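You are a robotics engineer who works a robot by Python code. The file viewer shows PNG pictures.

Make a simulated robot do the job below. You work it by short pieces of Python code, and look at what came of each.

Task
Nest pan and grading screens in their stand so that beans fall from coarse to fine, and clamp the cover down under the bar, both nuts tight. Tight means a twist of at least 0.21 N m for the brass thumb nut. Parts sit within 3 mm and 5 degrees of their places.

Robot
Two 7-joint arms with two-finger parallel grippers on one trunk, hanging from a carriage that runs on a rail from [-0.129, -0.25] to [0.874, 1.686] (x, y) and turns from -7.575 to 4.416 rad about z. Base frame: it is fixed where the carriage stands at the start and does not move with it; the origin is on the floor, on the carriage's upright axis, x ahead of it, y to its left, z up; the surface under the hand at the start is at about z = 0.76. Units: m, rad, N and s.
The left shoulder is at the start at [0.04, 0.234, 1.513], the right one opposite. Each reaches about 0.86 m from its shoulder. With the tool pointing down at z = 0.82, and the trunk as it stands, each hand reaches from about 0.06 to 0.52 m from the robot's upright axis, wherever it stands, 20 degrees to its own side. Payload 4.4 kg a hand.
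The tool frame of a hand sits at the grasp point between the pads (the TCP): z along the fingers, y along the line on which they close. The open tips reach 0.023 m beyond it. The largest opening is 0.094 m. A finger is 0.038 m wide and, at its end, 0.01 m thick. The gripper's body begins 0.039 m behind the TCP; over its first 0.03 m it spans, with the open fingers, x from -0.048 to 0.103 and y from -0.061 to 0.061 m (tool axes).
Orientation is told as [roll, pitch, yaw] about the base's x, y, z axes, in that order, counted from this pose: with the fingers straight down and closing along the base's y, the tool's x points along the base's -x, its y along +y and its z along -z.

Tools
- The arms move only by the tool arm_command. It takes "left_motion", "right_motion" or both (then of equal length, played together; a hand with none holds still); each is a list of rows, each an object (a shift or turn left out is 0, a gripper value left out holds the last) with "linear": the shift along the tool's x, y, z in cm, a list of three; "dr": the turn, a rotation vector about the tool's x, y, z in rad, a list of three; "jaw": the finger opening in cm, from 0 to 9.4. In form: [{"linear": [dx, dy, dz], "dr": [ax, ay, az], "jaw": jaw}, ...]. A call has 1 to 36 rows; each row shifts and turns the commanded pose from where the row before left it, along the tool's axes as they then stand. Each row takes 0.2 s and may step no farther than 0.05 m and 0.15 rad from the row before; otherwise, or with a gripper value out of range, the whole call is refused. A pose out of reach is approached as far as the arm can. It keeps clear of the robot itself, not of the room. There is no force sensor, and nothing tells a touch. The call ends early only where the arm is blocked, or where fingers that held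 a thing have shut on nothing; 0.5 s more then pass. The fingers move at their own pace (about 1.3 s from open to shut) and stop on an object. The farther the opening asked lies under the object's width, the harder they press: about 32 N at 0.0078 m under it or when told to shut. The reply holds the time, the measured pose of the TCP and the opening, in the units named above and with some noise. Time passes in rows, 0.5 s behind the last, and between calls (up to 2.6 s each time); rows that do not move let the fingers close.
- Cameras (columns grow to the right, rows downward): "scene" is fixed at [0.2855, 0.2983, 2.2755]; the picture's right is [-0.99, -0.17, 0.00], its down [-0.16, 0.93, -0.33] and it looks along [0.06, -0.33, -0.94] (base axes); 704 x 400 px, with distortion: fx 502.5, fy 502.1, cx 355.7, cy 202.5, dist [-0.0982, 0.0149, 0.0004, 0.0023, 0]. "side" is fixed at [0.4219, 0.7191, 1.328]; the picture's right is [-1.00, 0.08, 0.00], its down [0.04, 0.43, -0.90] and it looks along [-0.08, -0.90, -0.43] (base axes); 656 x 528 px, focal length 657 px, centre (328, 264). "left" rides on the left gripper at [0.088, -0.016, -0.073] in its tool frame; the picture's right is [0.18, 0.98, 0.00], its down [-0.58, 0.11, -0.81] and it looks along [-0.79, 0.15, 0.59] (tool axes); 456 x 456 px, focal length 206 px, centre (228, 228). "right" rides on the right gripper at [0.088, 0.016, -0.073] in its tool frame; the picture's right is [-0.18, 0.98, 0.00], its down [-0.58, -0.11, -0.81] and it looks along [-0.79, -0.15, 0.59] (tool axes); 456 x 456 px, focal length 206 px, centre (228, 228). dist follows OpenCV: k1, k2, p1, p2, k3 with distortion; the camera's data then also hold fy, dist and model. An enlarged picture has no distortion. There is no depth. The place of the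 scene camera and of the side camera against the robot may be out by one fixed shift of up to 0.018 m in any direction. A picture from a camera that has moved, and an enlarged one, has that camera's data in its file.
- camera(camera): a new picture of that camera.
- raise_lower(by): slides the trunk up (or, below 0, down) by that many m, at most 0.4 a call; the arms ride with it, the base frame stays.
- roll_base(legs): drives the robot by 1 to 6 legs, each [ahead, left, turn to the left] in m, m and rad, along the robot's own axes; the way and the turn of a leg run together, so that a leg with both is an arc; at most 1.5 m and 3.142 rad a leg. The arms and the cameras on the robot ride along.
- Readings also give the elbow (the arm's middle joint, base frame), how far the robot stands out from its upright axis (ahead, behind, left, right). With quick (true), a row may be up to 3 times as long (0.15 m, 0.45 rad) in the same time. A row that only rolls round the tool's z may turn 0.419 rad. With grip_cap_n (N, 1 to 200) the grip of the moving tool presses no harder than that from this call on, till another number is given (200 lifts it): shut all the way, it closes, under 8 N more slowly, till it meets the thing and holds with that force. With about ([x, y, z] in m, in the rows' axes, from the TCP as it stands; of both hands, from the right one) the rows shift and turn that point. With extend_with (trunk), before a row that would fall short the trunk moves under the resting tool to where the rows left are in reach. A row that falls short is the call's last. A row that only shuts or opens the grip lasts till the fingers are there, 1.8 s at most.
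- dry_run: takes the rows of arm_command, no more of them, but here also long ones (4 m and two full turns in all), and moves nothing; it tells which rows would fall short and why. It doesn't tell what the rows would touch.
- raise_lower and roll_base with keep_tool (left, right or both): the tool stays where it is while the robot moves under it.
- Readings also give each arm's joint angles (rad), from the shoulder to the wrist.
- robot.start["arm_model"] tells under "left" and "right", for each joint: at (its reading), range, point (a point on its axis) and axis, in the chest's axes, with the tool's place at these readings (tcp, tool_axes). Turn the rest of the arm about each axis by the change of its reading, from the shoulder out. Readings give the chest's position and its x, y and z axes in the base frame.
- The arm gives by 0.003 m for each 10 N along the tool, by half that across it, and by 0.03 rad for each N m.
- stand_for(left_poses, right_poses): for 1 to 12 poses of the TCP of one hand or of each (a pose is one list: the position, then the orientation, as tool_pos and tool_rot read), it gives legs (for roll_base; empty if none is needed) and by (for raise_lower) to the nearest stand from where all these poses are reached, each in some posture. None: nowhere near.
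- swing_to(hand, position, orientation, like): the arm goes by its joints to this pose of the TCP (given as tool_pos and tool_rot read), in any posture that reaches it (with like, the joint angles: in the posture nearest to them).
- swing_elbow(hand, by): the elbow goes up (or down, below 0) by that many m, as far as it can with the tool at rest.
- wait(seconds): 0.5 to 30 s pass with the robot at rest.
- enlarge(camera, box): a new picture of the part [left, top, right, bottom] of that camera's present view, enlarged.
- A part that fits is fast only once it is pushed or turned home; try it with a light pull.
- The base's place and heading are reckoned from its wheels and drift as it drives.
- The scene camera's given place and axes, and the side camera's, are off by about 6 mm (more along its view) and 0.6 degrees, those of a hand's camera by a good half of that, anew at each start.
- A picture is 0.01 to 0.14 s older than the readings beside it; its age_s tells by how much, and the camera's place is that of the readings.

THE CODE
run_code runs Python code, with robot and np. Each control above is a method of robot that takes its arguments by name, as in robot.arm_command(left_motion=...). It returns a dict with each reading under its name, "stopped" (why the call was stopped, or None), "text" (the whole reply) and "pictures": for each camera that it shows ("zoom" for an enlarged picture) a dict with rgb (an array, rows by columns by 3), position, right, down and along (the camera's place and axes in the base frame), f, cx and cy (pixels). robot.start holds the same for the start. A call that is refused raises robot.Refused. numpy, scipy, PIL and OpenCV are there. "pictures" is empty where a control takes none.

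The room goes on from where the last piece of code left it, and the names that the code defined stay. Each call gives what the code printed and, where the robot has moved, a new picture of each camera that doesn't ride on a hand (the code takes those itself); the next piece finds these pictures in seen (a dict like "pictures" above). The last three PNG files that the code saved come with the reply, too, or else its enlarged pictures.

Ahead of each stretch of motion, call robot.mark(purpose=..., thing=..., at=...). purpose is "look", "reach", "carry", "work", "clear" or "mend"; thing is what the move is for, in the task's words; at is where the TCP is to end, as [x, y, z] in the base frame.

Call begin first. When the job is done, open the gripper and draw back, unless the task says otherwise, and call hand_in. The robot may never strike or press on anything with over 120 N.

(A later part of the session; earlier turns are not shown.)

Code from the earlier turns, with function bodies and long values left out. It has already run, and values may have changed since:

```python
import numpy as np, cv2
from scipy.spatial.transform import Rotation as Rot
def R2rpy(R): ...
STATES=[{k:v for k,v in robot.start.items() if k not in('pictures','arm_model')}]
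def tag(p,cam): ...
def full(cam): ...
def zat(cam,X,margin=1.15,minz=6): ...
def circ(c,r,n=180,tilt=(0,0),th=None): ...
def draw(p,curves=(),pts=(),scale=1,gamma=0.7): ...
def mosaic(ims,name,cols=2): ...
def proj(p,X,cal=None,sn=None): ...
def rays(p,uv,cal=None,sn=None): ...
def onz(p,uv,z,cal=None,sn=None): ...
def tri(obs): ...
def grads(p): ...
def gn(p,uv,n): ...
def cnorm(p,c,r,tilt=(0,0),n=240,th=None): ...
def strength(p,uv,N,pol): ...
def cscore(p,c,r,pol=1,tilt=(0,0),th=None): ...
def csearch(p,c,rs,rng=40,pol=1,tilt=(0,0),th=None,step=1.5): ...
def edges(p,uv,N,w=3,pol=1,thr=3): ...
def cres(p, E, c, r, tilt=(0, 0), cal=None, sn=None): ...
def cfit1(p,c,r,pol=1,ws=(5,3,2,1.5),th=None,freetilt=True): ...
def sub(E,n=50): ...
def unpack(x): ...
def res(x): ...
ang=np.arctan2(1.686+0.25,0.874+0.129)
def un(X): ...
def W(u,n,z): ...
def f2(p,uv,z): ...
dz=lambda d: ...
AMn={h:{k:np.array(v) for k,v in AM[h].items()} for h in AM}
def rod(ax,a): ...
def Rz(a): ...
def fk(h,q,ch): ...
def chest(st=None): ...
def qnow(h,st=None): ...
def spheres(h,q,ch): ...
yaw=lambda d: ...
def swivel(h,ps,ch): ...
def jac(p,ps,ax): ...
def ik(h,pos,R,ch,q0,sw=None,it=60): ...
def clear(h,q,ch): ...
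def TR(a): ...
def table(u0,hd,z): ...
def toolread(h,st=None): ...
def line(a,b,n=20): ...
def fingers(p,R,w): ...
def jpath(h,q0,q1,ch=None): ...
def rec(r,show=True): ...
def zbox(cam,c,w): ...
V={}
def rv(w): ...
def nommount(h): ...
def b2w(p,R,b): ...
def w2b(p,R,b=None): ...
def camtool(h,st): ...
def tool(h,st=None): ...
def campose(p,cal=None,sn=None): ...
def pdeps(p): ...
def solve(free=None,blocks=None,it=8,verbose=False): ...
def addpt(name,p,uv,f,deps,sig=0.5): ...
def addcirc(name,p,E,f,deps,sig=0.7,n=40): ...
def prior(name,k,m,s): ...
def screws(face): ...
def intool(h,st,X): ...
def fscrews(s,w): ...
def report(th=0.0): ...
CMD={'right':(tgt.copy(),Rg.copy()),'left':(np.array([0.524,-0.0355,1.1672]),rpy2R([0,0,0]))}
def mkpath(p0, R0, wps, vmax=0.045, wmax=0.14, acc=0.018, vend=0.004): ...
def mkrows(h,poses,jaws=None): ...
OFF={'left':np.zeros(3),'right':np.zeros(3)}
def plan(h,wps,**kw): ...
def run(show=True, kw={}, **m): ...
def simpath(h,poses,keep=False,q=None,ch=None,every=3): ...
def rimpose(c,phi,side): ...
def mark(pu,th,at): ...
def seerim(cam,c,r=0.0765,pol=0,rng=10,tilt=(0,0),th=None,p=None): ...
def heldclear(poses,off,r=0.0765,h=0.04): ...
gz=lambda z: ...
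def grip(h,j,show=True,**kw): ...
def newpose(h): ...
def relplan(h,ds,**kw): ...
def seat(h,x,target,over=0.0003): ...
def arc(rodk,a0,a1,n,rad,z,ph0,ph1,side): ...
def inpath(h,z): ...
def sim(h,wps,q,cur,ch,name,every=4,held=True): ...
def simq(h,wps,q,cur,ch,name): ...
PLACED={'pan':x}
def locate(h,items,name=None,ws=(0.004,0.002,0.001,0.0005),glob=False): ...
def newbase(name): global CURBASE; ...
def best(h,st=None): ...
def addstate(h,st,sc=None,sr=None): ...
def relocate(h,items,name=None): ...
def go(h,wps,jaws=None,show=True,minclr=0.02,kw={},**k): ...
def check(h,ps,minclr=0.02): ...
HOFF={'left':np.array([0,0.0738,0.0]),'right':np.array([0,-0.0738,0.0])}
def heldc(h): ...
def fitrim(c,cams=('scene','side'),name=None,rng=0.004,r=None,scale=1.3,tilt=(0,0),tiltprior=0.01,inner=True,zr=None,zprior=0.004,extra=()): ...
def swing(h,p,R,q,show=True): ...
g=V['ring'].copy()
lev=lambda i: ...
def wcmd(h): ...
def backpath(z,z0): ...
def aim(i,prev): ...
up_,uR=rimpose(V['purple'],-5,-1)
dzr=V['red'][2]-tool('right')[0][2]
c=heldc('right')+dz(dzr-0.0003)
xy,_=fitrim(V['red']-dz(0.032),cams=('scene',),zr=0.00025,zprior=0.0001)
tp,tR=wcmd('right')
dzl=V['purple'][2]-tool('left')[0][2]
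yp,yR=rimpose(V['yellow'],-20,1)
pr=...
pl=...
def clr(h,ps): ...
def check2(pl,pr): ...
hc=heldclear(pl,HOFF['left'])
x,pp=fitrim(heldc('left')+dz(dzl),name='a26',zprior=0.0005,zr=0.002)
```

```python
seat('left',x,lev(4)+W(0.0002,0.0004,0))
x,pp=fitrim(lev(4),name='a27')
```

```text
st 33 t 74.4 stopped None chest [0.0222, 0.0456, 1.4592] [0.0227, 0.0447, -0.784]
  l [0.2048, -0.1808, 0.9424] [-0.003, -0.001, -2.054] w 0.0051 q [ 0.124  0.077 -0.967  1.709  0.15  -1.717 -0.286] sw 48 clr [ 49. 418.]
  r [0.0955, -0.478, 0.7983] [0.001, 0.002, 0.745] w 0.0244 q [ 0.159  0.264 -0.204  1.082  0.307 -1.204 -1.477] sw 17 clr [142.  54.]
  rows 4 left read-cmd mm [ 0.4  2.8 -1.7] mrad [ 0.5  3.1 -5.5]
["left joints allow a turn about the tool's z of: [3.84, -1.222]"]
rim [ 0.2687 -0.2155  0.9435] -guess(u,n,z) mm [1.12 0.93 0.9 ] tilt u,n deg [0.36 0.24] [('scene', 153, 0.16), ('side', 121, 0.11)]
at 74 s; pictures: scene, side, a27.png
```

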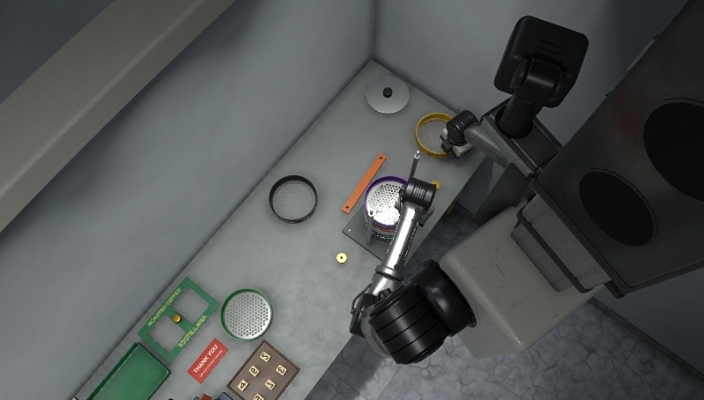

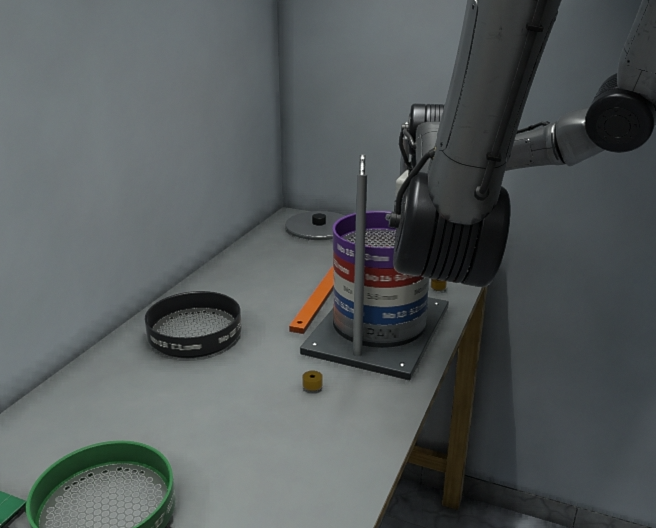

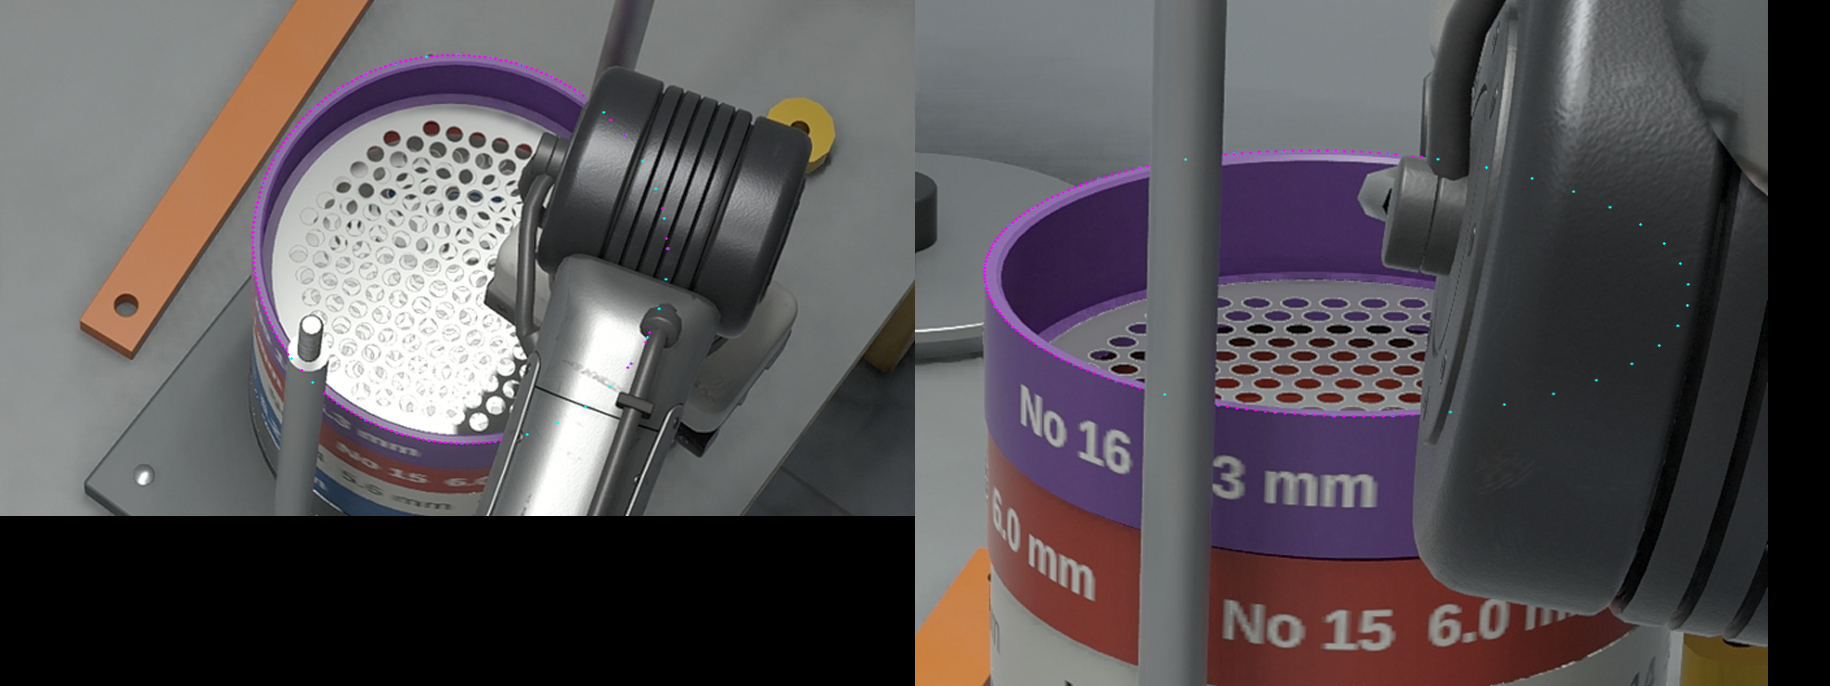

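```python
tp,tR=wcmd('left');mark('clear','grading screen No 16 (purple)',tp+dz(0.045))
grip('left',2.4,show=False)
sp,sR=rimpose(V['green2'],22,-1);mark('reach','grading screen No 17 (green)',sp)
OFF['left']=np.array([0.0,-0.002,0.0])
go('left',[(tp+dz(0.055),tR,0.022),(W(-0.01,0.21,0.99),TR(-88),0.05),(W(0.14,0.23,0.95),TR(-80),0.08),(sp+dz(0.06),sR,0.028),(sp,sR)],vmax=0.042,vend=0.002)
newpose('left');print((tool('left')[0]-sp)*1e3)
x,pp=fitrim(lev(4));PLACED['purple']=x
```

```text
["left joints allow a turn about the tool's z of: [3.84, -1.222]"]
check left 20 rows; rod/wall [ 49. 416.] every row is in reach
st 35 t 79.6 stopped None chest [0.0222, 0.0455, 1.4591] [0.0227, 0.0447, -0.784]
  l [0.5576, 0.1611, 0.7984] [0.003, -0.002, -1.665] w 0.0242 q [-0.059  0.757 -0.532  1.253  0.78  -0.918 -0.709] sw 48 clr [305. 737.]
  r [0.0956, -0.478, 0.7983] [0.001, 0.002, 0.746] w 0.0244 q [ 0.159  0.264 -0.204  1.082  0.307 -1.204 -1.477] sw 17 clr [142.  54.]
  rows 20 left read-cmd mm [-0.7  1.5 -0.3] mrad [-2.3 -2.8 -0.5]
["left joints allow a turn about the tool's z of: [2.618, -5.76]"]
[-1.2139 -0.6097 -0.4715]
rim [ 0.2684 -0.2149  0.9433] -guess(u,n,z) mm [1.56 0.43 0.65] tilt u,n deg [-0.03  0.02] [('scene', 230, 0.12), ('side', 9, 0.36)]
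at 80 s; pictures: scene, side, 274_zoom.png, 276_zoom.png
```

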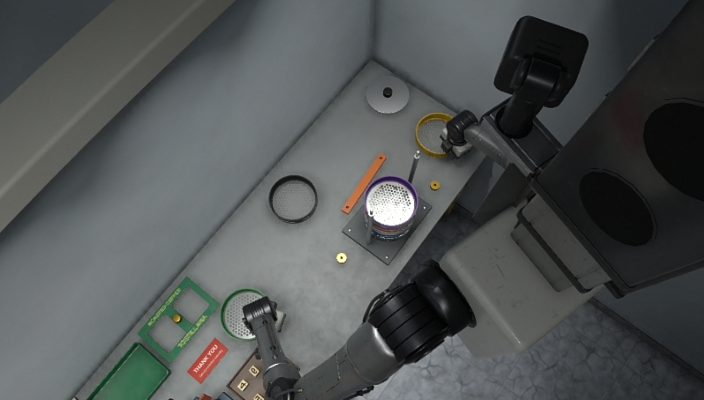

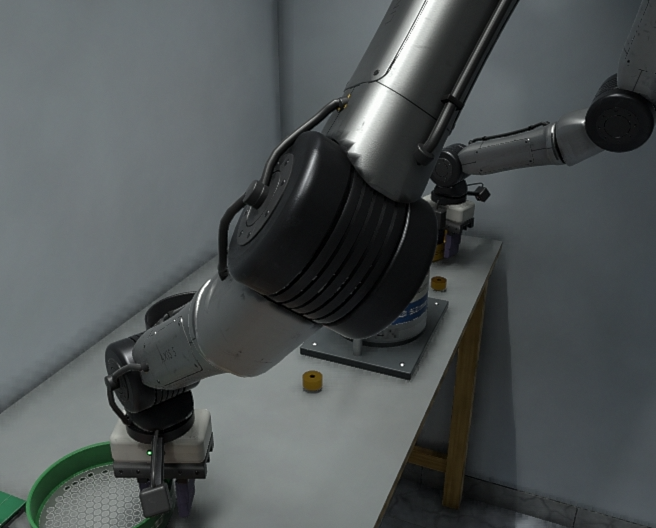

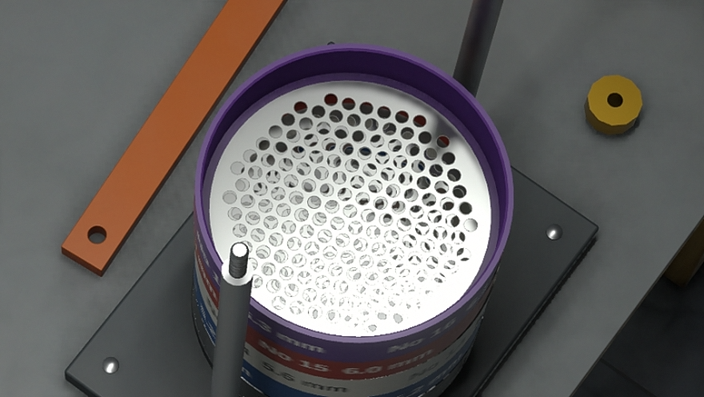

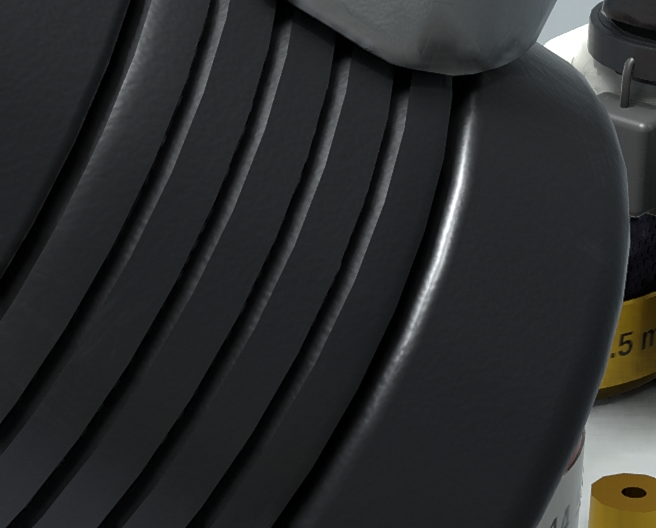

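```python
OFF['left']=np.array([0.0003,-0.002,0.0])
wps=[(sp+dz(0.075),sR,0.035),(*rimpose(W(0.14,0.222,lev(5)[2]+0.025),-22,-1),0.09)]+inpath('left',lev(5)[2]+0.020)[1:]
pl=plan('left',wps,vmax=0.04,acc=0.012);hc=heldclear(pl,HOFF['left']);print(hc);assert hc.min()>=15;check('left',pl)
grip('left',0,show=False);newpose('left');dzl=V['green2'][2]-tool('left')[0][2]
mark('carry','grading screen No 17 (green)',rimpose(lev(5),0,-1)[0])
run(left=(pl,None))
x,pp=fitrim(heldc('left')+dz(dzl),name='a28',zprior=0.0005,zr=0.002);print('off',un(x[:3]-lev(5))*1e3)
```

```text
[338 338 335 309 271 235 199 164 133 105  82  62  48  37  29  32  39  36  25  19  16  16]
check left 22 rows; rod/wall [ 59. 412.] every row is in reach
["left joints allow a turn about the tool's z of: [2.618, -5.76]"]
st 37 t 85.5 stopped None chest [0.0227, 0.046, 1.4597] [0.0227, 0.0447, -0.784]
  l [0.2017, -0.1821, 0.9937] [-0.001, -0.004, -2.05] w 0.0052 q [ 0.054 -0.002 -0.86   1.841  0.045 -1.878 -0.393] sw 38 clr [ 61. 415.]
  r [0.0958, -0.478, 0.7984] [0.001, 0.002, 0.746] w 0.0244 q [ 0.159  0.264 -0.204  1.08   0.307 -1.203 -1.477] sw 17 clr [142.  55.]
  rows 22 left read-cmd mm [-0.3  2.7  0.1] mrad [-3.1  2.7 -1.5]
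["left joints allow a turn about the tool's z of: [4.014, -0.698]"]
rim [ 0.2666 -0.216   0.9946] -guess(u,n,z) mm [-0.63  0.17 -0.2 ] tilt u,n deg [ 0.37 -0.11] [('scene', 161, 0.15), ('side', 159, 0.15)]
off [-0.2714 -0.7193 19.9836]
at 85 s; pictures: scene, side, a28.png
```

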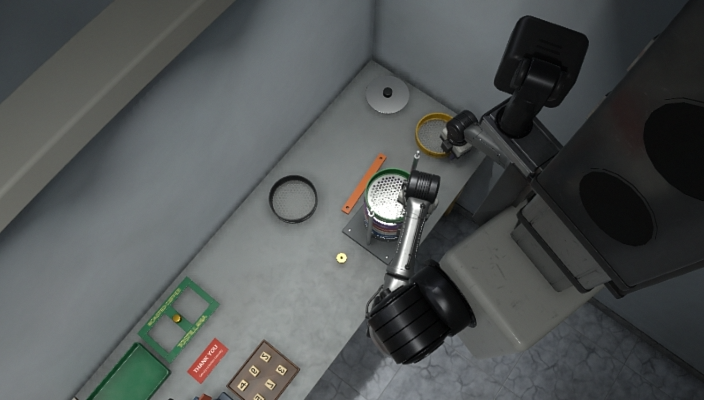

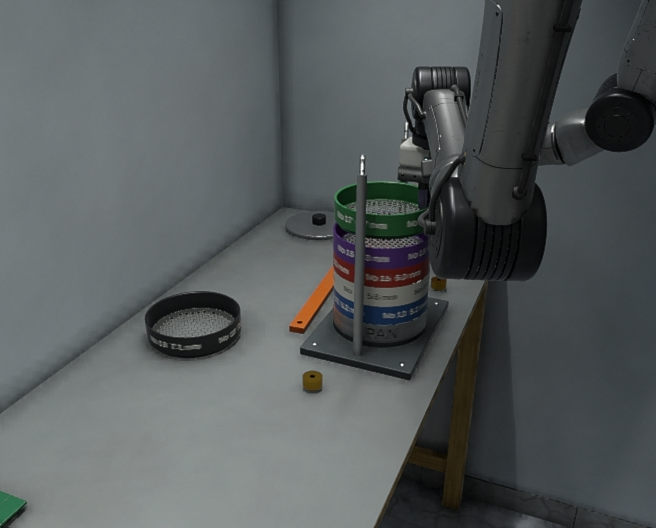

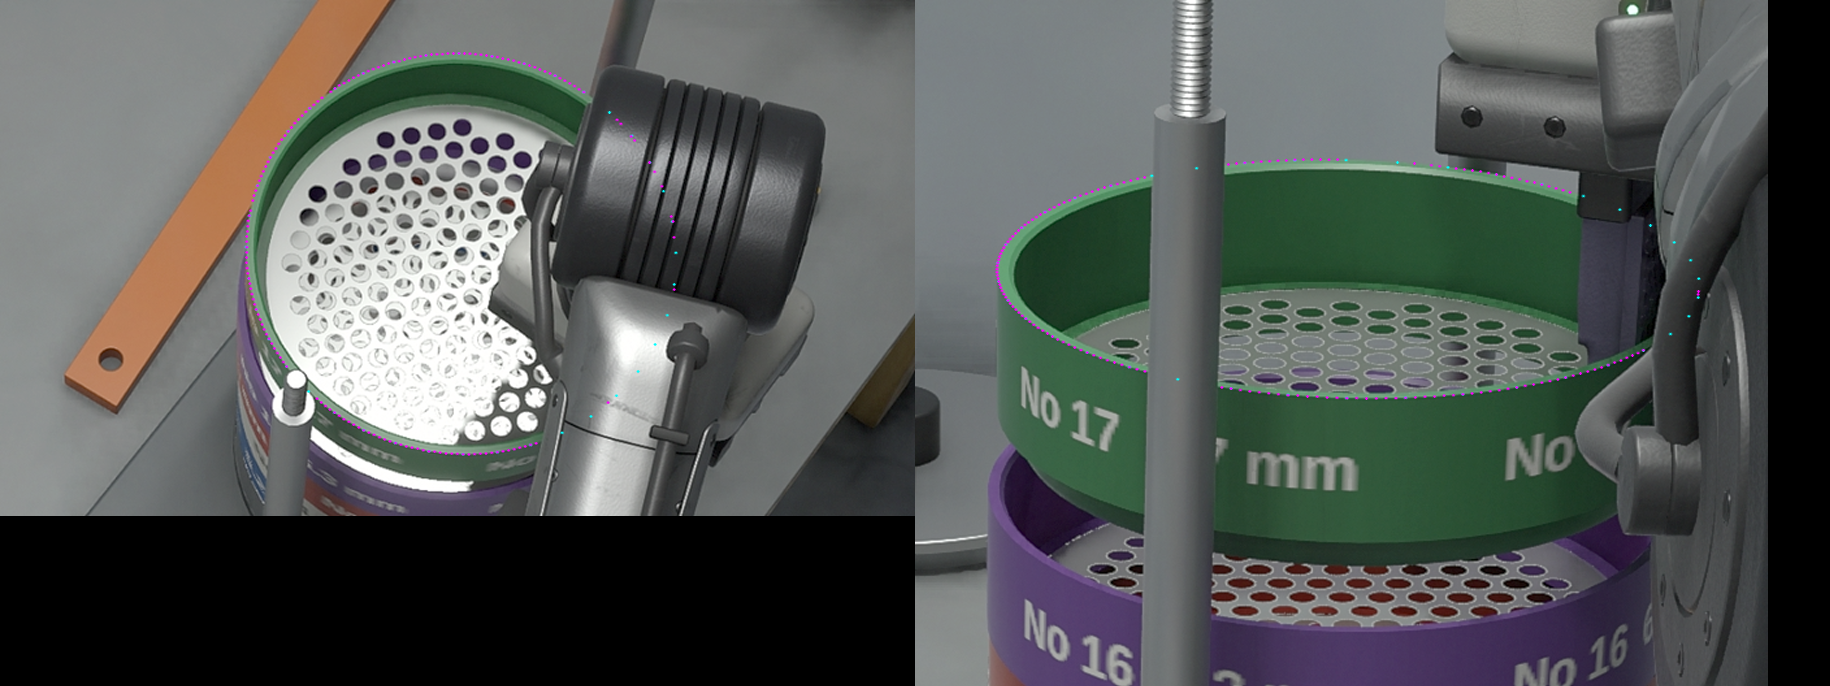

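```python
seat('left',x,lev(5)+W(0.0003,0.0003,0))
x,pp=fitrim(lev(5),name='a29')
def ikl(h,pos,R,ch,q0,it=60):
    q=np.array(q0,float);rg=AMn[h]['range']
    for k in range(it):
        p,Rc,ps,ax=fk(h,q,ch);e=np.r_[pos-p,Rot.from_matrix(R@Rc.T).as_rotvec()*0.3];J=jac(p,ps,ax);J[3:]*=0.3
        if np.linalg.norm(e)<1e-4: break
        fr=np.ones(7)
        for _ in range(3):
            Jf=J*fr;dq=Jf.T@np.linalg.solve(Jf@Jf.T+1e-4*np.eye(6),e)
            bad=((q<=rg[:,0]+1e-9)&(dq<0))|((q>=rg[:,1]-1e-9)&(dq>0))
            if not bad.any(): break
            fr[bad]=0
        q=np.clip(q+dq*min(1,0.3/max(np.abs(dq).max(),1e-12)),rg[:,0],rg[:,1])
    return q,np.linalg.norm(e)
_ik=ik
def ik(h,pos,R,ch,q0,sw=None,it=60): return _ik(h,pos,R,ch,q0,sw,it) if sw is not None else ikl(h,pos,R,ch,q0,it)
tp,tR=wcmd('left');kp,kR=rimpose(V['black'],-25,-1)
w1=[(tp+dz(0.055),tR,0.022),(W(-0.01,0.215,1.02),TR(-95),0.05),(W(0.17,0.25,0.98),TR(-105),0.09),(W(0.15,0.45,0.9),TR(-115),0.06),(kp+dz(0.06),kR,0.028),(kp,kR)]
w2=[(kp+dz(0.08),kR,0.04)]+backpath(lev(6)[2]+0.020,0.88)
q,cur=simq('left',w1,qnow('left'),CMD['left'],chest(),'black');q,cur=simq('left',w2,q,cur,chest(),'black in')
```

```text
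st 38 t 86.8 stopped None chest [0.0227, 0.046, 1.4597] [0.0227, 0.0447, -0.784]
  l [0.2015, -0.1815, 0.974] [0.002, -0.001, -2.053] w 0.0052 q [ 0.049  0.007 -0.864  1.792  0.042 -1.815 -0.394] sw 39 clr [ 60. 416.]
  r [0.0956, -0.478, 0.7984] [0.001, 0.002, 0.745] w 0.0244 q [ 0.159  0.264 -0.204  1.08   0.307 -1.203 -1.477] sw 17 clr [142.  55.]
  rows 5 left read-cmd mm [-1.7  3.3  0.6] mrad [-1.8 -1.3 -4.5]
["left joints allow a turn about the tool's z of: [4.014, -0.873]"]
rim [ 0.2674 -0.2161  0.975 ] -guess(u,n,z) mm [-0.03  0.05  0.4 ] tilt u,n deg [ 0.09 -0.06] [('scene', 158, 0.2), ('side', 153, 0.14)]
  black 22 rod/wall [ 56. 413.] sw 37 50 43 lim   j4 [0.65 2.23] j6min -1.98 j7 -1.38
  black in 27 rod/wall [ 61. 413.] sw 30 61 30 lim   j4 [0.71 2.47] j6min -2.0 j7 -0.49
at 87 s; pictures: scene, side, a29.png
```

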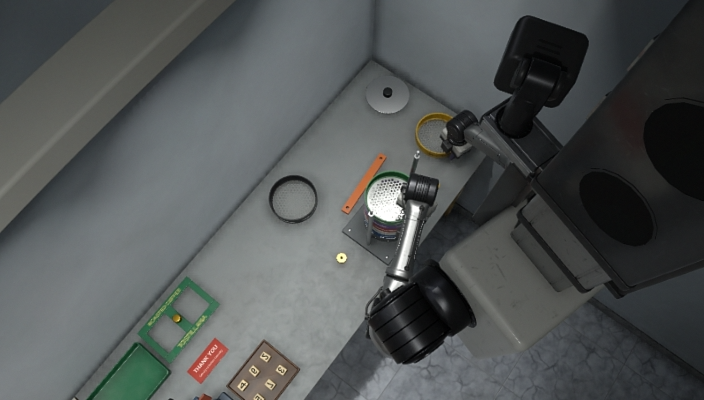

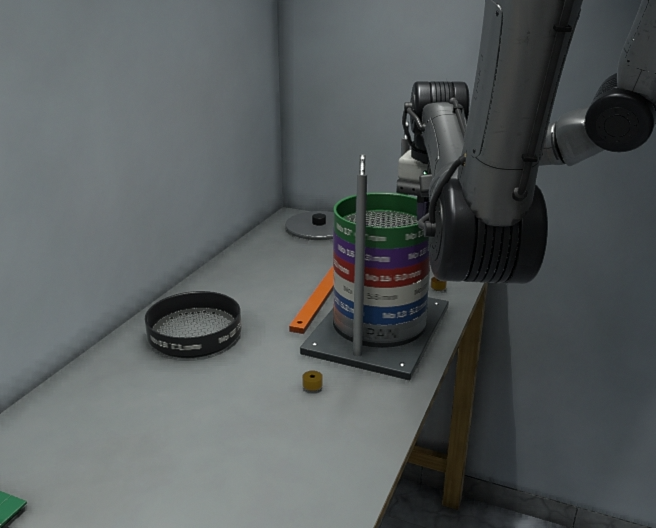

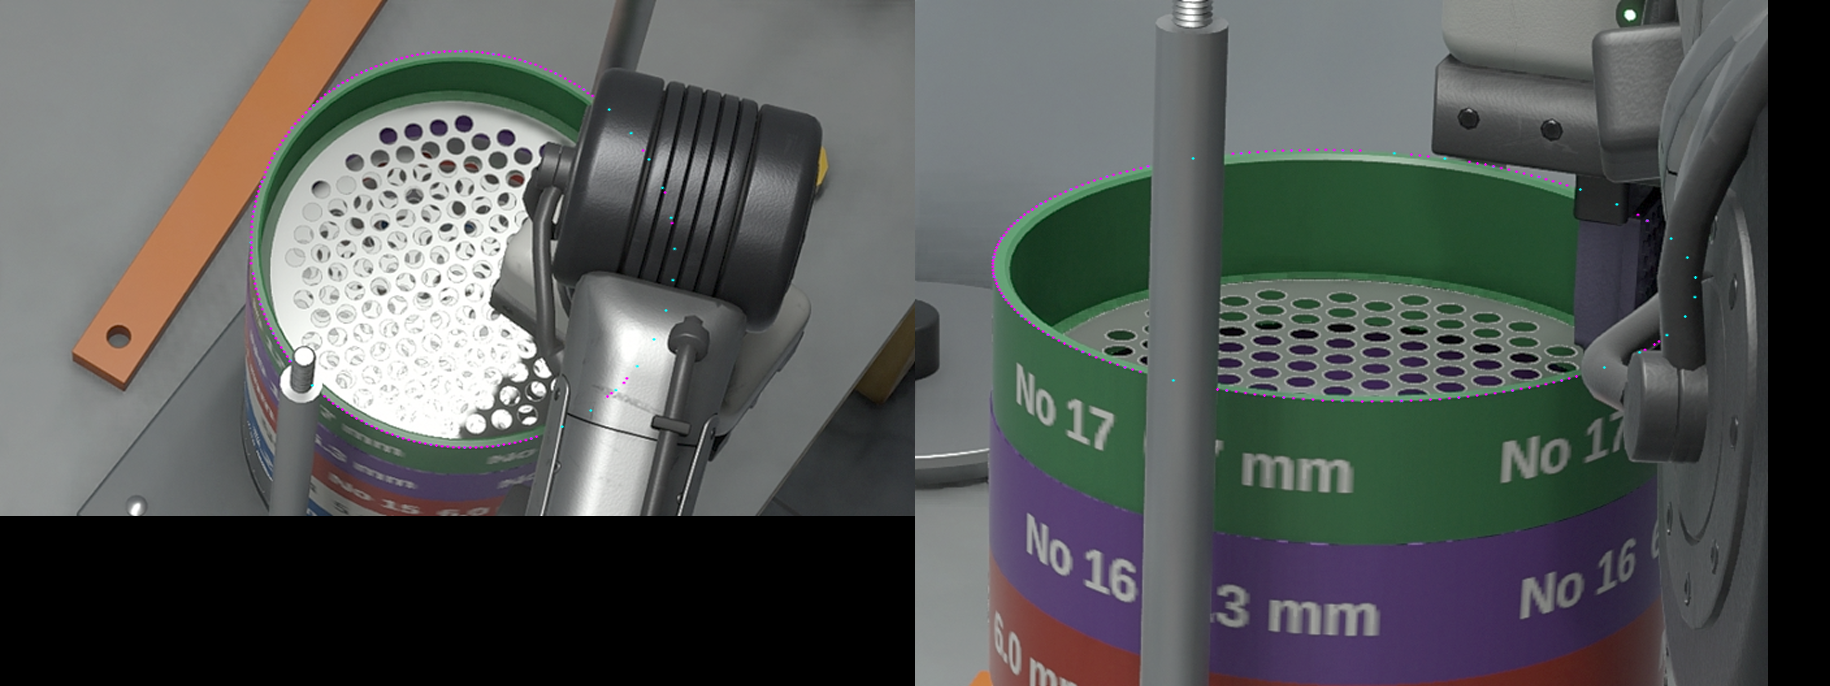

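```python
mark('clear','grading screen No 17 (green)',tp+dz(0.045))
grip('left',2.4,show=False)
mark('reach','grading screen No 18 (black)',kp)
w1[-1]=(kp+[0.001,0,0],kR);w1[-2]=(kp+[0.001,0,0.06],kR,0.028)
go('left',w1,vmax=0.042,vend=0.002)
newpose('left');print((tool('left')[0]-kp)*1e3)
x,pp=fitrim(lev(5));PLACED['green']=x
pl=plan('left',w2,vmax=0.037,acc=0.012);hc=heldclear(pl,HOFF['left']);print(hc);check('left',pl);simpath('left',pl)
```

```text
rows 1 left read-cmd mm [-1.7  3.2  0.4] mrad [-2.7 -3.1 -4.5]
["left joints allow a turn about the tool's z of: [4.014, -0.873]"]
check left 20 rows; rod/wall [ 53. 413.] every row is in reach
st 40 t 92.1 stopped None chest [0.0227, 0.046, 1.46] [0.0227, 0.0447, -0.784]
  l [0.5289, -0.168, 0.798] [0.001, 0.002, -2.485] w 0.0243 q [ 0.534  0.161 -0.735  0.639  0.541 -1.033 -1.386] sw 43 clr [122. 570.]
  r [0.0957, -0.478, 0.7984] [0.001, 0.002, 0.746] w 0.0244 q [ 0.159  0.264 -0.206  1.079  0.307 -1.203 -1.477] sw 18 clr [141.  55.]
  rows 20 left read-cmd mm [ 1.   1.  -0.6] mrad [ 0.4 -2.2 -0.2]
["left joints allow a turn about the tool's z of: [1.745, -4.887]"]
[ 1.5234 -0.4628 -0.2387]
rim [ 0.2674 -0.2161  0.9749] -guess(u,n,z) mm [-0.04  0.07  0.26] tilt u,n deg [-0.03 -0.01] [('scene', 230, 0.15), ('side', 183, 0.14)]
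[193 193 191 175 149 125 104  84  65  51  42  35  36  43  48  47  41  33  31  37  39  35  25  19  16  16]
check left 26 rows; rod/wall [ 60. 410.] every row is in reach
0 [0.0927 0.5464 0.8068] sw 43 clr [124. 568.] [ 0.53  0.17 -0.74  0.69  0.54 -1.07 -1.37]  
3 [0.1058 0.5273 0.8867] sw 45 clr [135. 583.] [ 0.41  0.36 -0.72  1.23  0.54 -1.37 -1.24]  
6 [0.1643 0.4485 0.9312] sw 52 clr [102. 644.] [ 0.22  0.6  -0.73  1.7   0.59 -1.47 -1.29]  
9 [0.2039 0.3584 0.9726] sw 59 clr [116. 687.] [ 0.03  0.79 -0.74  2.06  0.58 -1.5  -1.25]  
12 [0.1998 0.2563 1.0062] sw 60 clr [128. 685.] [-0.16  0.81 -0.77  2.34  0.41 -1.61 -0.98]  
15 [0.1508 0.1689 1.0325] sw 58 clr [149. 637.] [-0.27  0.61 -0.91  2.47  0.13 -1.82 -0.75]  
18 [0.0458 0.1517 1.0352] sw 50 clr [130. 531.] [-0.21  0.25 -1.    2.31 -0.04 -1.98 -0.59]  
21 [-0.0504  0.1852  1.0313] sw 39 clr [118. 433.] [-0.11 -0.02 -0.94  2.05 -0.11 -2.   -0.47]  
24 [-0.0705  0.2606  1.0259] sw 30 clr [ 63. 411.] [ 0.01 -0.07 -0.8   1.91 -0.05 -1.98 -0.48]  
25 [-0.0711  0.2644  1.0256] sw 30 clr [ 60. 410.] [ 0.02 -0.08 -0.79  1.91 -0.04 -1.97 -0.48]
at 92 s; pictures: scene, side, 299_zoom.png, 301_zoom.png
```

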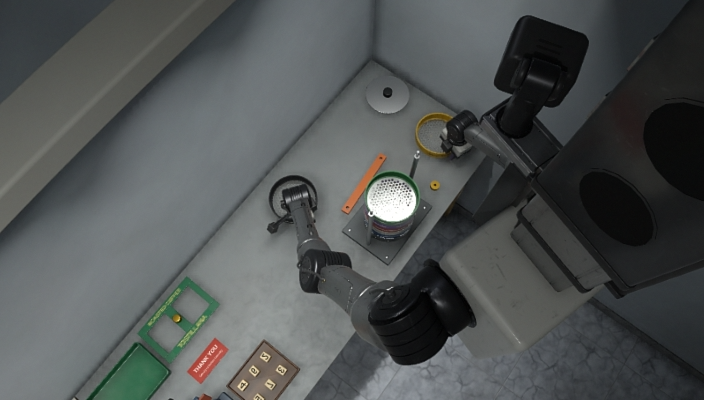

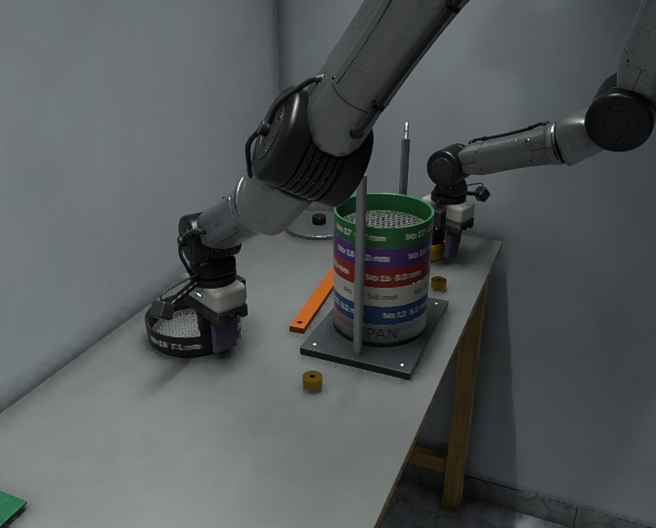

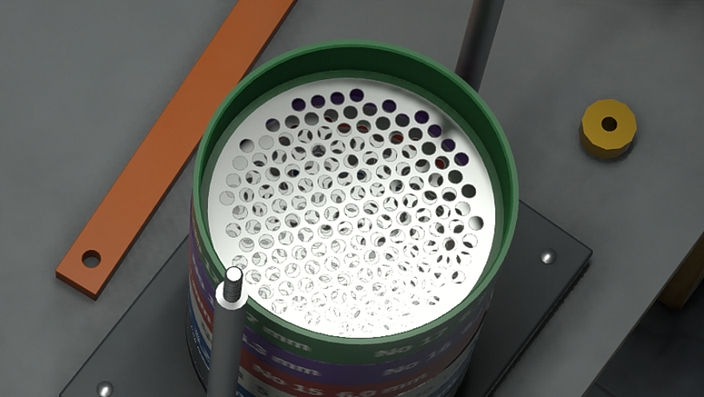

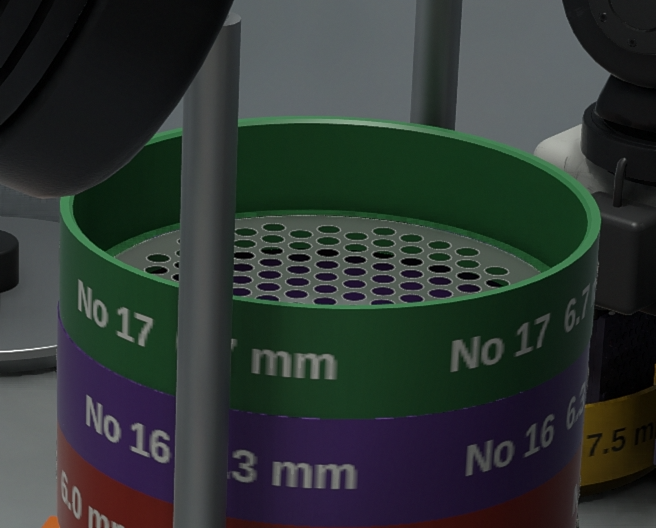

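```python
u0,n0,_=un(g);z=lev(6)[2]+0.020;OFF['left']=np.array([0.0008,-0.002,0.0])
w2=[(kp+dz(0.08),kR,0.04),(*rimpose(W(0.158,0.43,0.965),-50,-1),0.08),(*rimpose(W(0.15,n0-0.122,z+0.004),-35,-1),0.105),(*rimpose(W(u0+0.010,n0-0.116,z+0.001),-12,-1),0.075),(*rimpose(gz(z),0,-1),)]
pl=plan('left',w2,vmax=0.037,acc=0.012);hc=heldclear(pl,HOFF['left']);assert hc.min()>=15;check('left',pl)
grip('left',0,show=False);newpose('left');dzl=V['black'][2]-tool('left')[0][2]
mark('carry','grading screen No 18 (black)',rimpose(lev(6),0,-1)[0])
run(left=(pl,None))
x,pp=fitrim(heldc('left')+dz(dzl),name='a30',zprior=0.0005,zr=0.002);print('off',un(x[:3]-lev(6))*1e3)
```

```text
check left 26 rows; rod/wall [ 60. 411.] every row is in reach
["left joints allow a turn about the tool's z of: [1.745, -4.887]"]
st 42 t 98.7 stopped None chest [0.0227, 0.0461, 1.4593] [0.0227, 0.0447, -0.784]
  l [0.2042, -0.1839, 1.0267] [-0.004, 0.0, -2.046] w 0.0052 q [ 0.016 -0.072 -0.791  1.916 -0.037 -1.979 -0.483] sw 30 clr [ 60. 414.]
  r [0.0956, -0.4778, 0.7983] [0.001, 0.002, 0.746] w 0.0244 q [ 0.159  0.264 -0.204  1.082  0.307 -1.204 -1.477] sw 17 clr [141.  55.]
  rows 26 left read-cmd mm [1.7 0.9 1.1] mrad [1.8 3.6 2.5]
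["left joints allow a turn about the tool's z of: [4.014, -0.349]"]
rim [ 0.2681 -0.2166  1.027 ] -guess(u,n,z) mm [-0.69 -0.27 -0.37] tilt u,n deg [ 0.25 -0.21] [('scene', 161, 0.22), ('side', 151, 0.24)]
off [-0.1195  0.884  20.3379]
at 99 s; pictures: scene, side, a30.png
```

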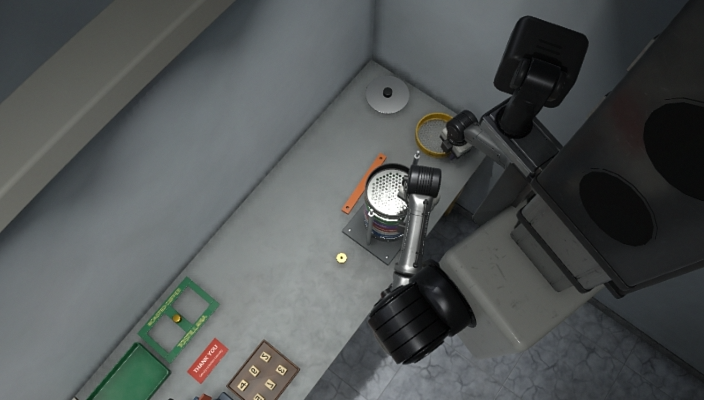

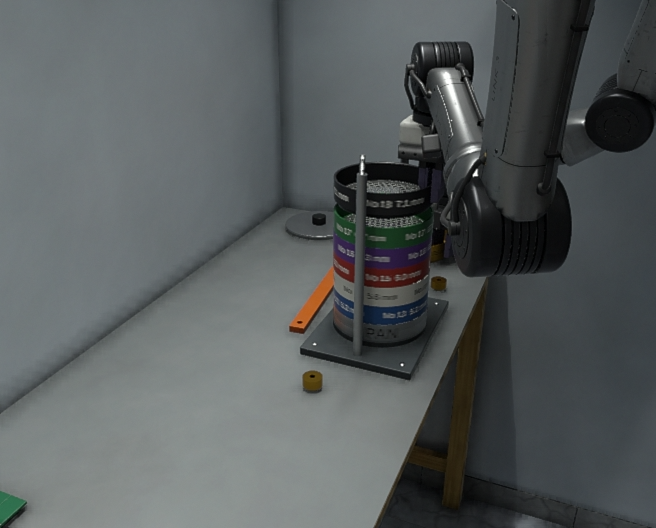

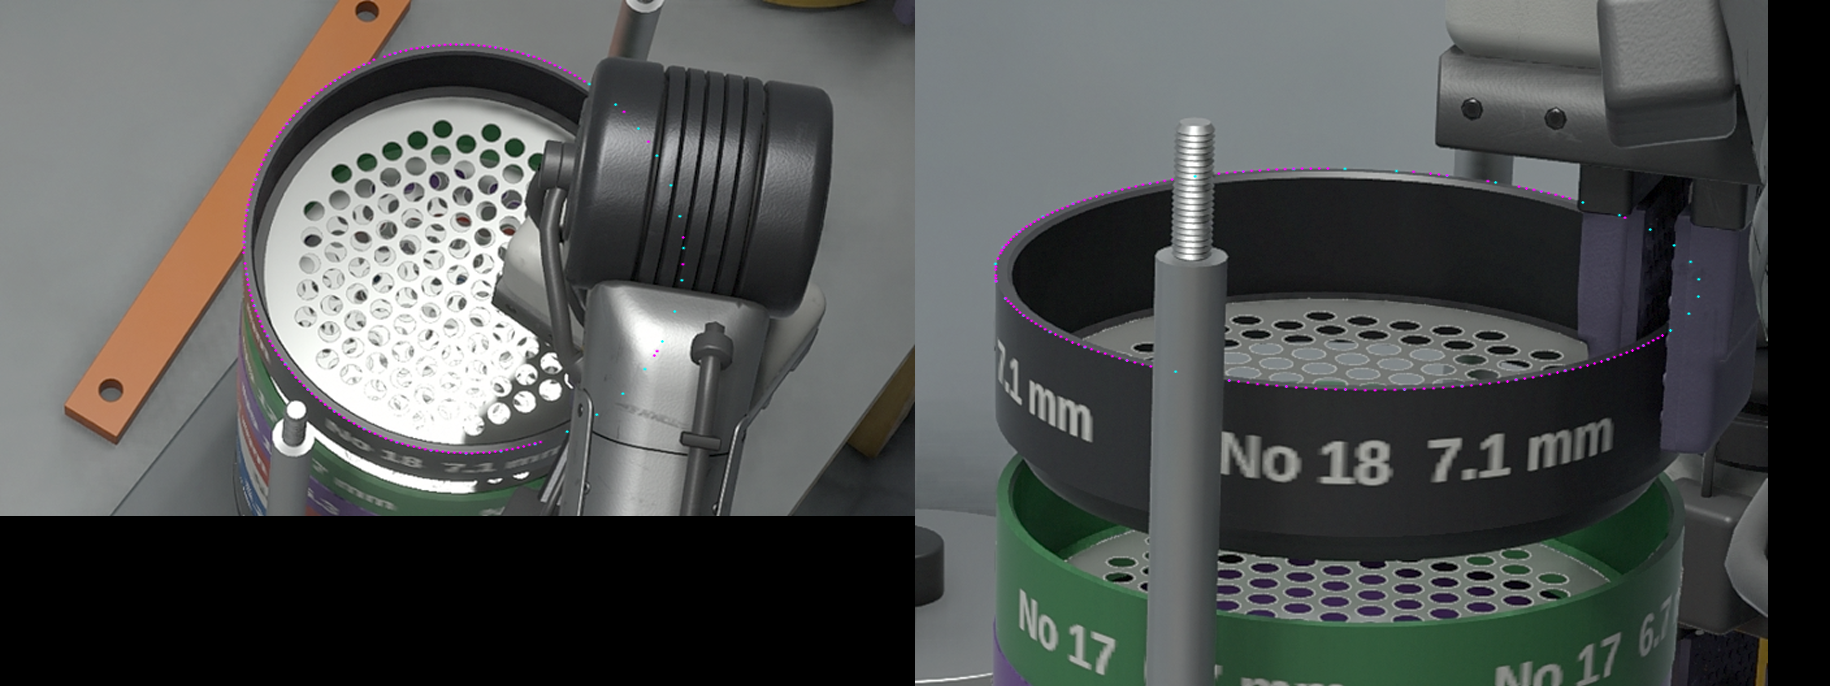

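```python
seat('left',x,lev(6)+W(0.0001,0.0004,0))
x,pp=fitrim(lev(6),name='a31')
def boxpts(lo,hi,n=5):
    G=np.stack(np.meshgrid(*[np.linspace(a,b,n) for a,b in zip(lo,hi)]),-1).reshape(-1,3);return G
GB=np.vstack([boxpts([-0.027,-0.049,-0.092],[0.027,0.049,-0.039]),boxpts([-0.048,-0.018,-0.085],[-0.027,0.018,-0.043],3),boxpts([-0.02,-0.038,-0.04],[0.02,0.038,0.023],3)])
def clear2(h,q,ch):
    p,R,ps,ax=fk(h,q,ch);S=spheres(h,q,ch);S=np.vstack([S,np.c_[GB@R.T+p,np.zeros(len(GB))]])
    ds=(np.sqrt(np.maximum(np.linalg.norm(S[:,:2]-g[:2],axis=1)-0.0775,0)**2+np.maximum(S[:,2]-1.044,0)**2)-S[:,3]).min()
    return (*clear(h,q,ch),ds)
bd=V['h1']-V['h2'];bd[2]=0;print(np.linalg.norm(bd));bd/=np.linalg.norm(bd);bc=(V['h1']+V['h2'])/2;bang=np.degrees(np.arctan2(bd[1],bd[0])-ang);print('bar',un(bc),bang)
ZT=V['purple'][2]-0.040
def barpose(tilt,off):
    R=rv(np.cross(bd,[0,0,1.])*np.radians(tilt))@TR(90+bang)
    tip=np.array([*(bc-bd*off)[:2],ZT+0.002+0.019*np.sin(np.radians(tilt))]);return tip-R[:,2]*0.023,R
print(un(-barpose(20,0)[1][:,2]))
for u0_,hd,z in((0,0,1.42),(-0.05,0,1.46),(0.0,15,1.46),(-0.05,-15,1.40),(0.05,30,1.46)):
    ch=(W(u0_,0,z),Rz(np.radians(hd)));print('STAND',u0_,hd,z)
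    for nm,(p,R) in [((t,o),barpose(t,o)) for t,o in((0,0.03),(15,0.015),(25,0.0))]+[('cover',(V['cover']+dz(0.025),TR(30))),('cov@',(gz(1.085),TR(30))),('nut2',(V['n2']+dz(0.006),TR(0)))]:
        out=[];q=np.array([0.3,0.5,-0.6,1.2,0.6,-1.0,-0.5])
        for sw in(20,35,50,65,80):
            q,e=ik('right',p,R,ch,q,np.radians(sw));rg=AMn['right']['range'];lim=[i+1 for i in range(7) if not rg[i,0]<=q[i]<=rg[i,1]]
            out.append('far'.ljust(18) if e>2e-3 else ('%d/%d/%d '%tuple(np.array(clear2('right',q,ch))*1e3)+''.join('j%d'%i for i in lim)).ljust(18))
        print(str(nm).ljust(12),*out,np.round(q,1))
```

```text
st 43 t 100.1 stopped None chest [0.0228, 0.0461, 1.4594] [0.0227, 0.0448, -0.784]
  l [0.2017, -0.1834, 1.0038] [0.001, 0.0, -2.047] w 0.0052 q [ 0.005 -0.058 -0.796  1.871 -0.04  -1.916 -0.478] sw 31 clr [ 61. 414.]
  r [0.0957, -0.4779, 0.7983] [0.001, 0.002, 0.745] w 0.0244 q [ 0.159  0.264 -0.204  1.08   0.307 -1.204 -1.477] sw 17 clr [141.  55.]
  rows 5 left read-cmd mm [-0.5  1.  -1.2] mrad [-0.5 -0.9  1.5]
["left joints allow a turn about the tool's z of: [4.014, -0.349]"]
rim [ 0.2672 -0.2159  1.0069] -guess(u,n,z) mm [ 0.11 -0.16  0.24] tilt u,n deg [0.02 0.  ] [('scene', 157, 0.15), ('side', 161, 0.14)]
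0.20469255771981235
bar [-0.1225  0.4688  0.7718] 5.056304884332309
[-0.3407  0.0301  0.9397]
STAND 0 0 1.42
(0, 0.03)    8/152/20           29/123/18          46/106/18          60/102/18          67/103/18          [ 0.4  0.8 -1.3  1.4  0.8 -0.9 -0.4]
(15, 0.015)  33/134/27          50/105/27          65/88/27           71/85/27           69/86/27           [ 0.4  0.9 -1.3  1.4  1.1 -0.6 -0.7]
(25, 0.0)    43/129/22          60/101/22          74/85/22           76/82/22           76/83/22           [ 0.4  0.9 -1.3  1.4  1.4 -0.5 -1. ]
cover        103/34/151         113/34/162         124/34/173         133/34/182         140/34/190         [ 0.5  0.8 -1.4  0.4  2.  -0.7 -0.8]
cov@         38/177/18 j6       31/128/18 j6       48/95/18 j6        67/81/18           67/81/18           [ 0.6  1.  -1.2  2.5  0.9 -1.6  1.3]
nut2         40/53/58           42/20/59           42/3/59            39/0/59            35/6/59            [-0.   1.  -1.2  1.8  0.3 -0.8  1.6]
STAND -0.05 0 1.46
(0, 0.03)    12/151/19          31/127/18          46/113/18          60/111/18          67/112/18          [ 0.5  0.7 -1.4  1.2  0.8 -0.8 -0.5]
(15, 0.015)  36/131/27          52/107/27          66/94/27           71/91/27           70/92/27           [ 0.4  0.7 -1.3  1.2  1.1 -0.6 -0.7]
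(25, 0.0)    47/126/22          62/103/22          75/90/22           77/89/22           76/89/22           [ 0.4  0.7 -1.3  1.2  1.4 -0.4 -1. ]
cover        far                far                far                far                far                [ 0.5  0.6  0.2  0.2  0.5 -0.9 -0.9]
cov@         53/160/18 j6       44/118/18 j6       56/90/18           67/80/18           67/82/18           [ 0.6  0.8 -1.3  2.3  0.8 -1.6  1.4]
nut2         41/45/59           42/14/59           42/-1/59           39/-4/59           35/0/59            [ 0.   0.9 -1.3  1.6  0.3 -0.8  1.6]
STAND 0.0 15 1.46
(0, 0.03)    24/147/19          44/131/18          59/129/18          67/130/18          66/143/19          [ 0.2  0.9 -1.3  1.3  0.8 -0.6 -0.2]
(15, 0.015)  47/131/27          62/116/27          72/114/27          70/115/27          68/129/27          [ 0.2  1.  -1.3  1.3  1.1 -0.3 -0.5]
(25, 0.0)    56/128/22          71/114/22          79/113/22          78/114/22          79/128/22          [ 0.2  1.  -1.3  1.3  1.8 -0.2 -1.2]
cover        far                far                far                far                far                [-0.   0.7 -3.8  0.2  5.1 -1.  -0.9]
cov@         66/123/18 j4       67/90/18 j4        67/76/18 j4        67/77/18 j4        67/95/18 j4        [ 0.2  1.2 -1.1  2.5  0.7 -1.5  1.5]
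nut2         42/57/59           42/43/59           38/41/59           33/47/59           29/68/56           [-0.2  1.  -1.3  1.6  0.1 -0.6  2.1]
STAND -0.05 -15 1.4
(0, 0.03)    -1/162/19          18/129/19          35/105/18          50/91/18           62/90/18           [ 0.6  0.5 -1.4  1.3  0.8 -1.1 -0.6]
(15, 0.015)  24/143/27          41/108/27          57/83/27           69/70/27           70/68/27           [ 0.6  0.6 -1.4  1.3  1.1 -0.8 -0.8]
(25, 0.0)    35/136/22          52/102/22          67/78/22           76/65/22           75/64/22           [ 0.6  0.6 -1.4  1.2  1.3 -0.7 -0.9]
cover        121/34/167         131/34/177         141/34/187         150/34/197         158/34/205         [ 0.8  0.6 -1.4  0.4  1.6 -0.9 -0.6]
cov@         35/202/18 j6       17/152/18 j6       27/113/18 j6       56/89/18           67/82/18           [ 0.9  0.6 -1.4  2.3  1.  -1.8  1.3]
nut2         37/65/56           41/17/59           42/-16/59          42/-34/59          40/-37/59          [ 0.2  0.8 -1.3  1.8  0.5 -1.   1.3]
STAND 0.05 30 1.46
(0, 0.03)    35/176/18          54/175/18          67/180/18          65/197/20          65/227/25          [-0.1  1.1 -1.2  1.4  0.6 -0.3  0.2]
(15, 0.015)  53/167/27          69/166/27          73/172/27          71/190/27          75/218/27          [-0.2  1.1 -1.2  1.3  1.9  0.1 -1.1]
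(25, 0.0)    61/168/22          75/168/22          80/173/22          77/191/22 j5       71/218/22 j5j7     [-0.2  1.1 -1.2  1.3  4.1 -0.3 -3.3]
cover        far                far                far                far                far                [-0.4  0.9 -5.7  0.2  7.6 -0.7 -1.2]
cov@         67/92/18 j4        67/87/18 j1j4      67/95/18 j1j4      67/124/18 j1j4     67/172/17 j1j4     [-1.5  1.4  0.2  2.6  0.3 -1.1  1.7]
nut2         42/115/59          37/114/59          30/122/57          27/142/52          27/174/50          [-0.5  1.  -1.3  1.5 -0.5 -0.5  2.8]
at 100 s; pictures: scene, side, a31.png
```

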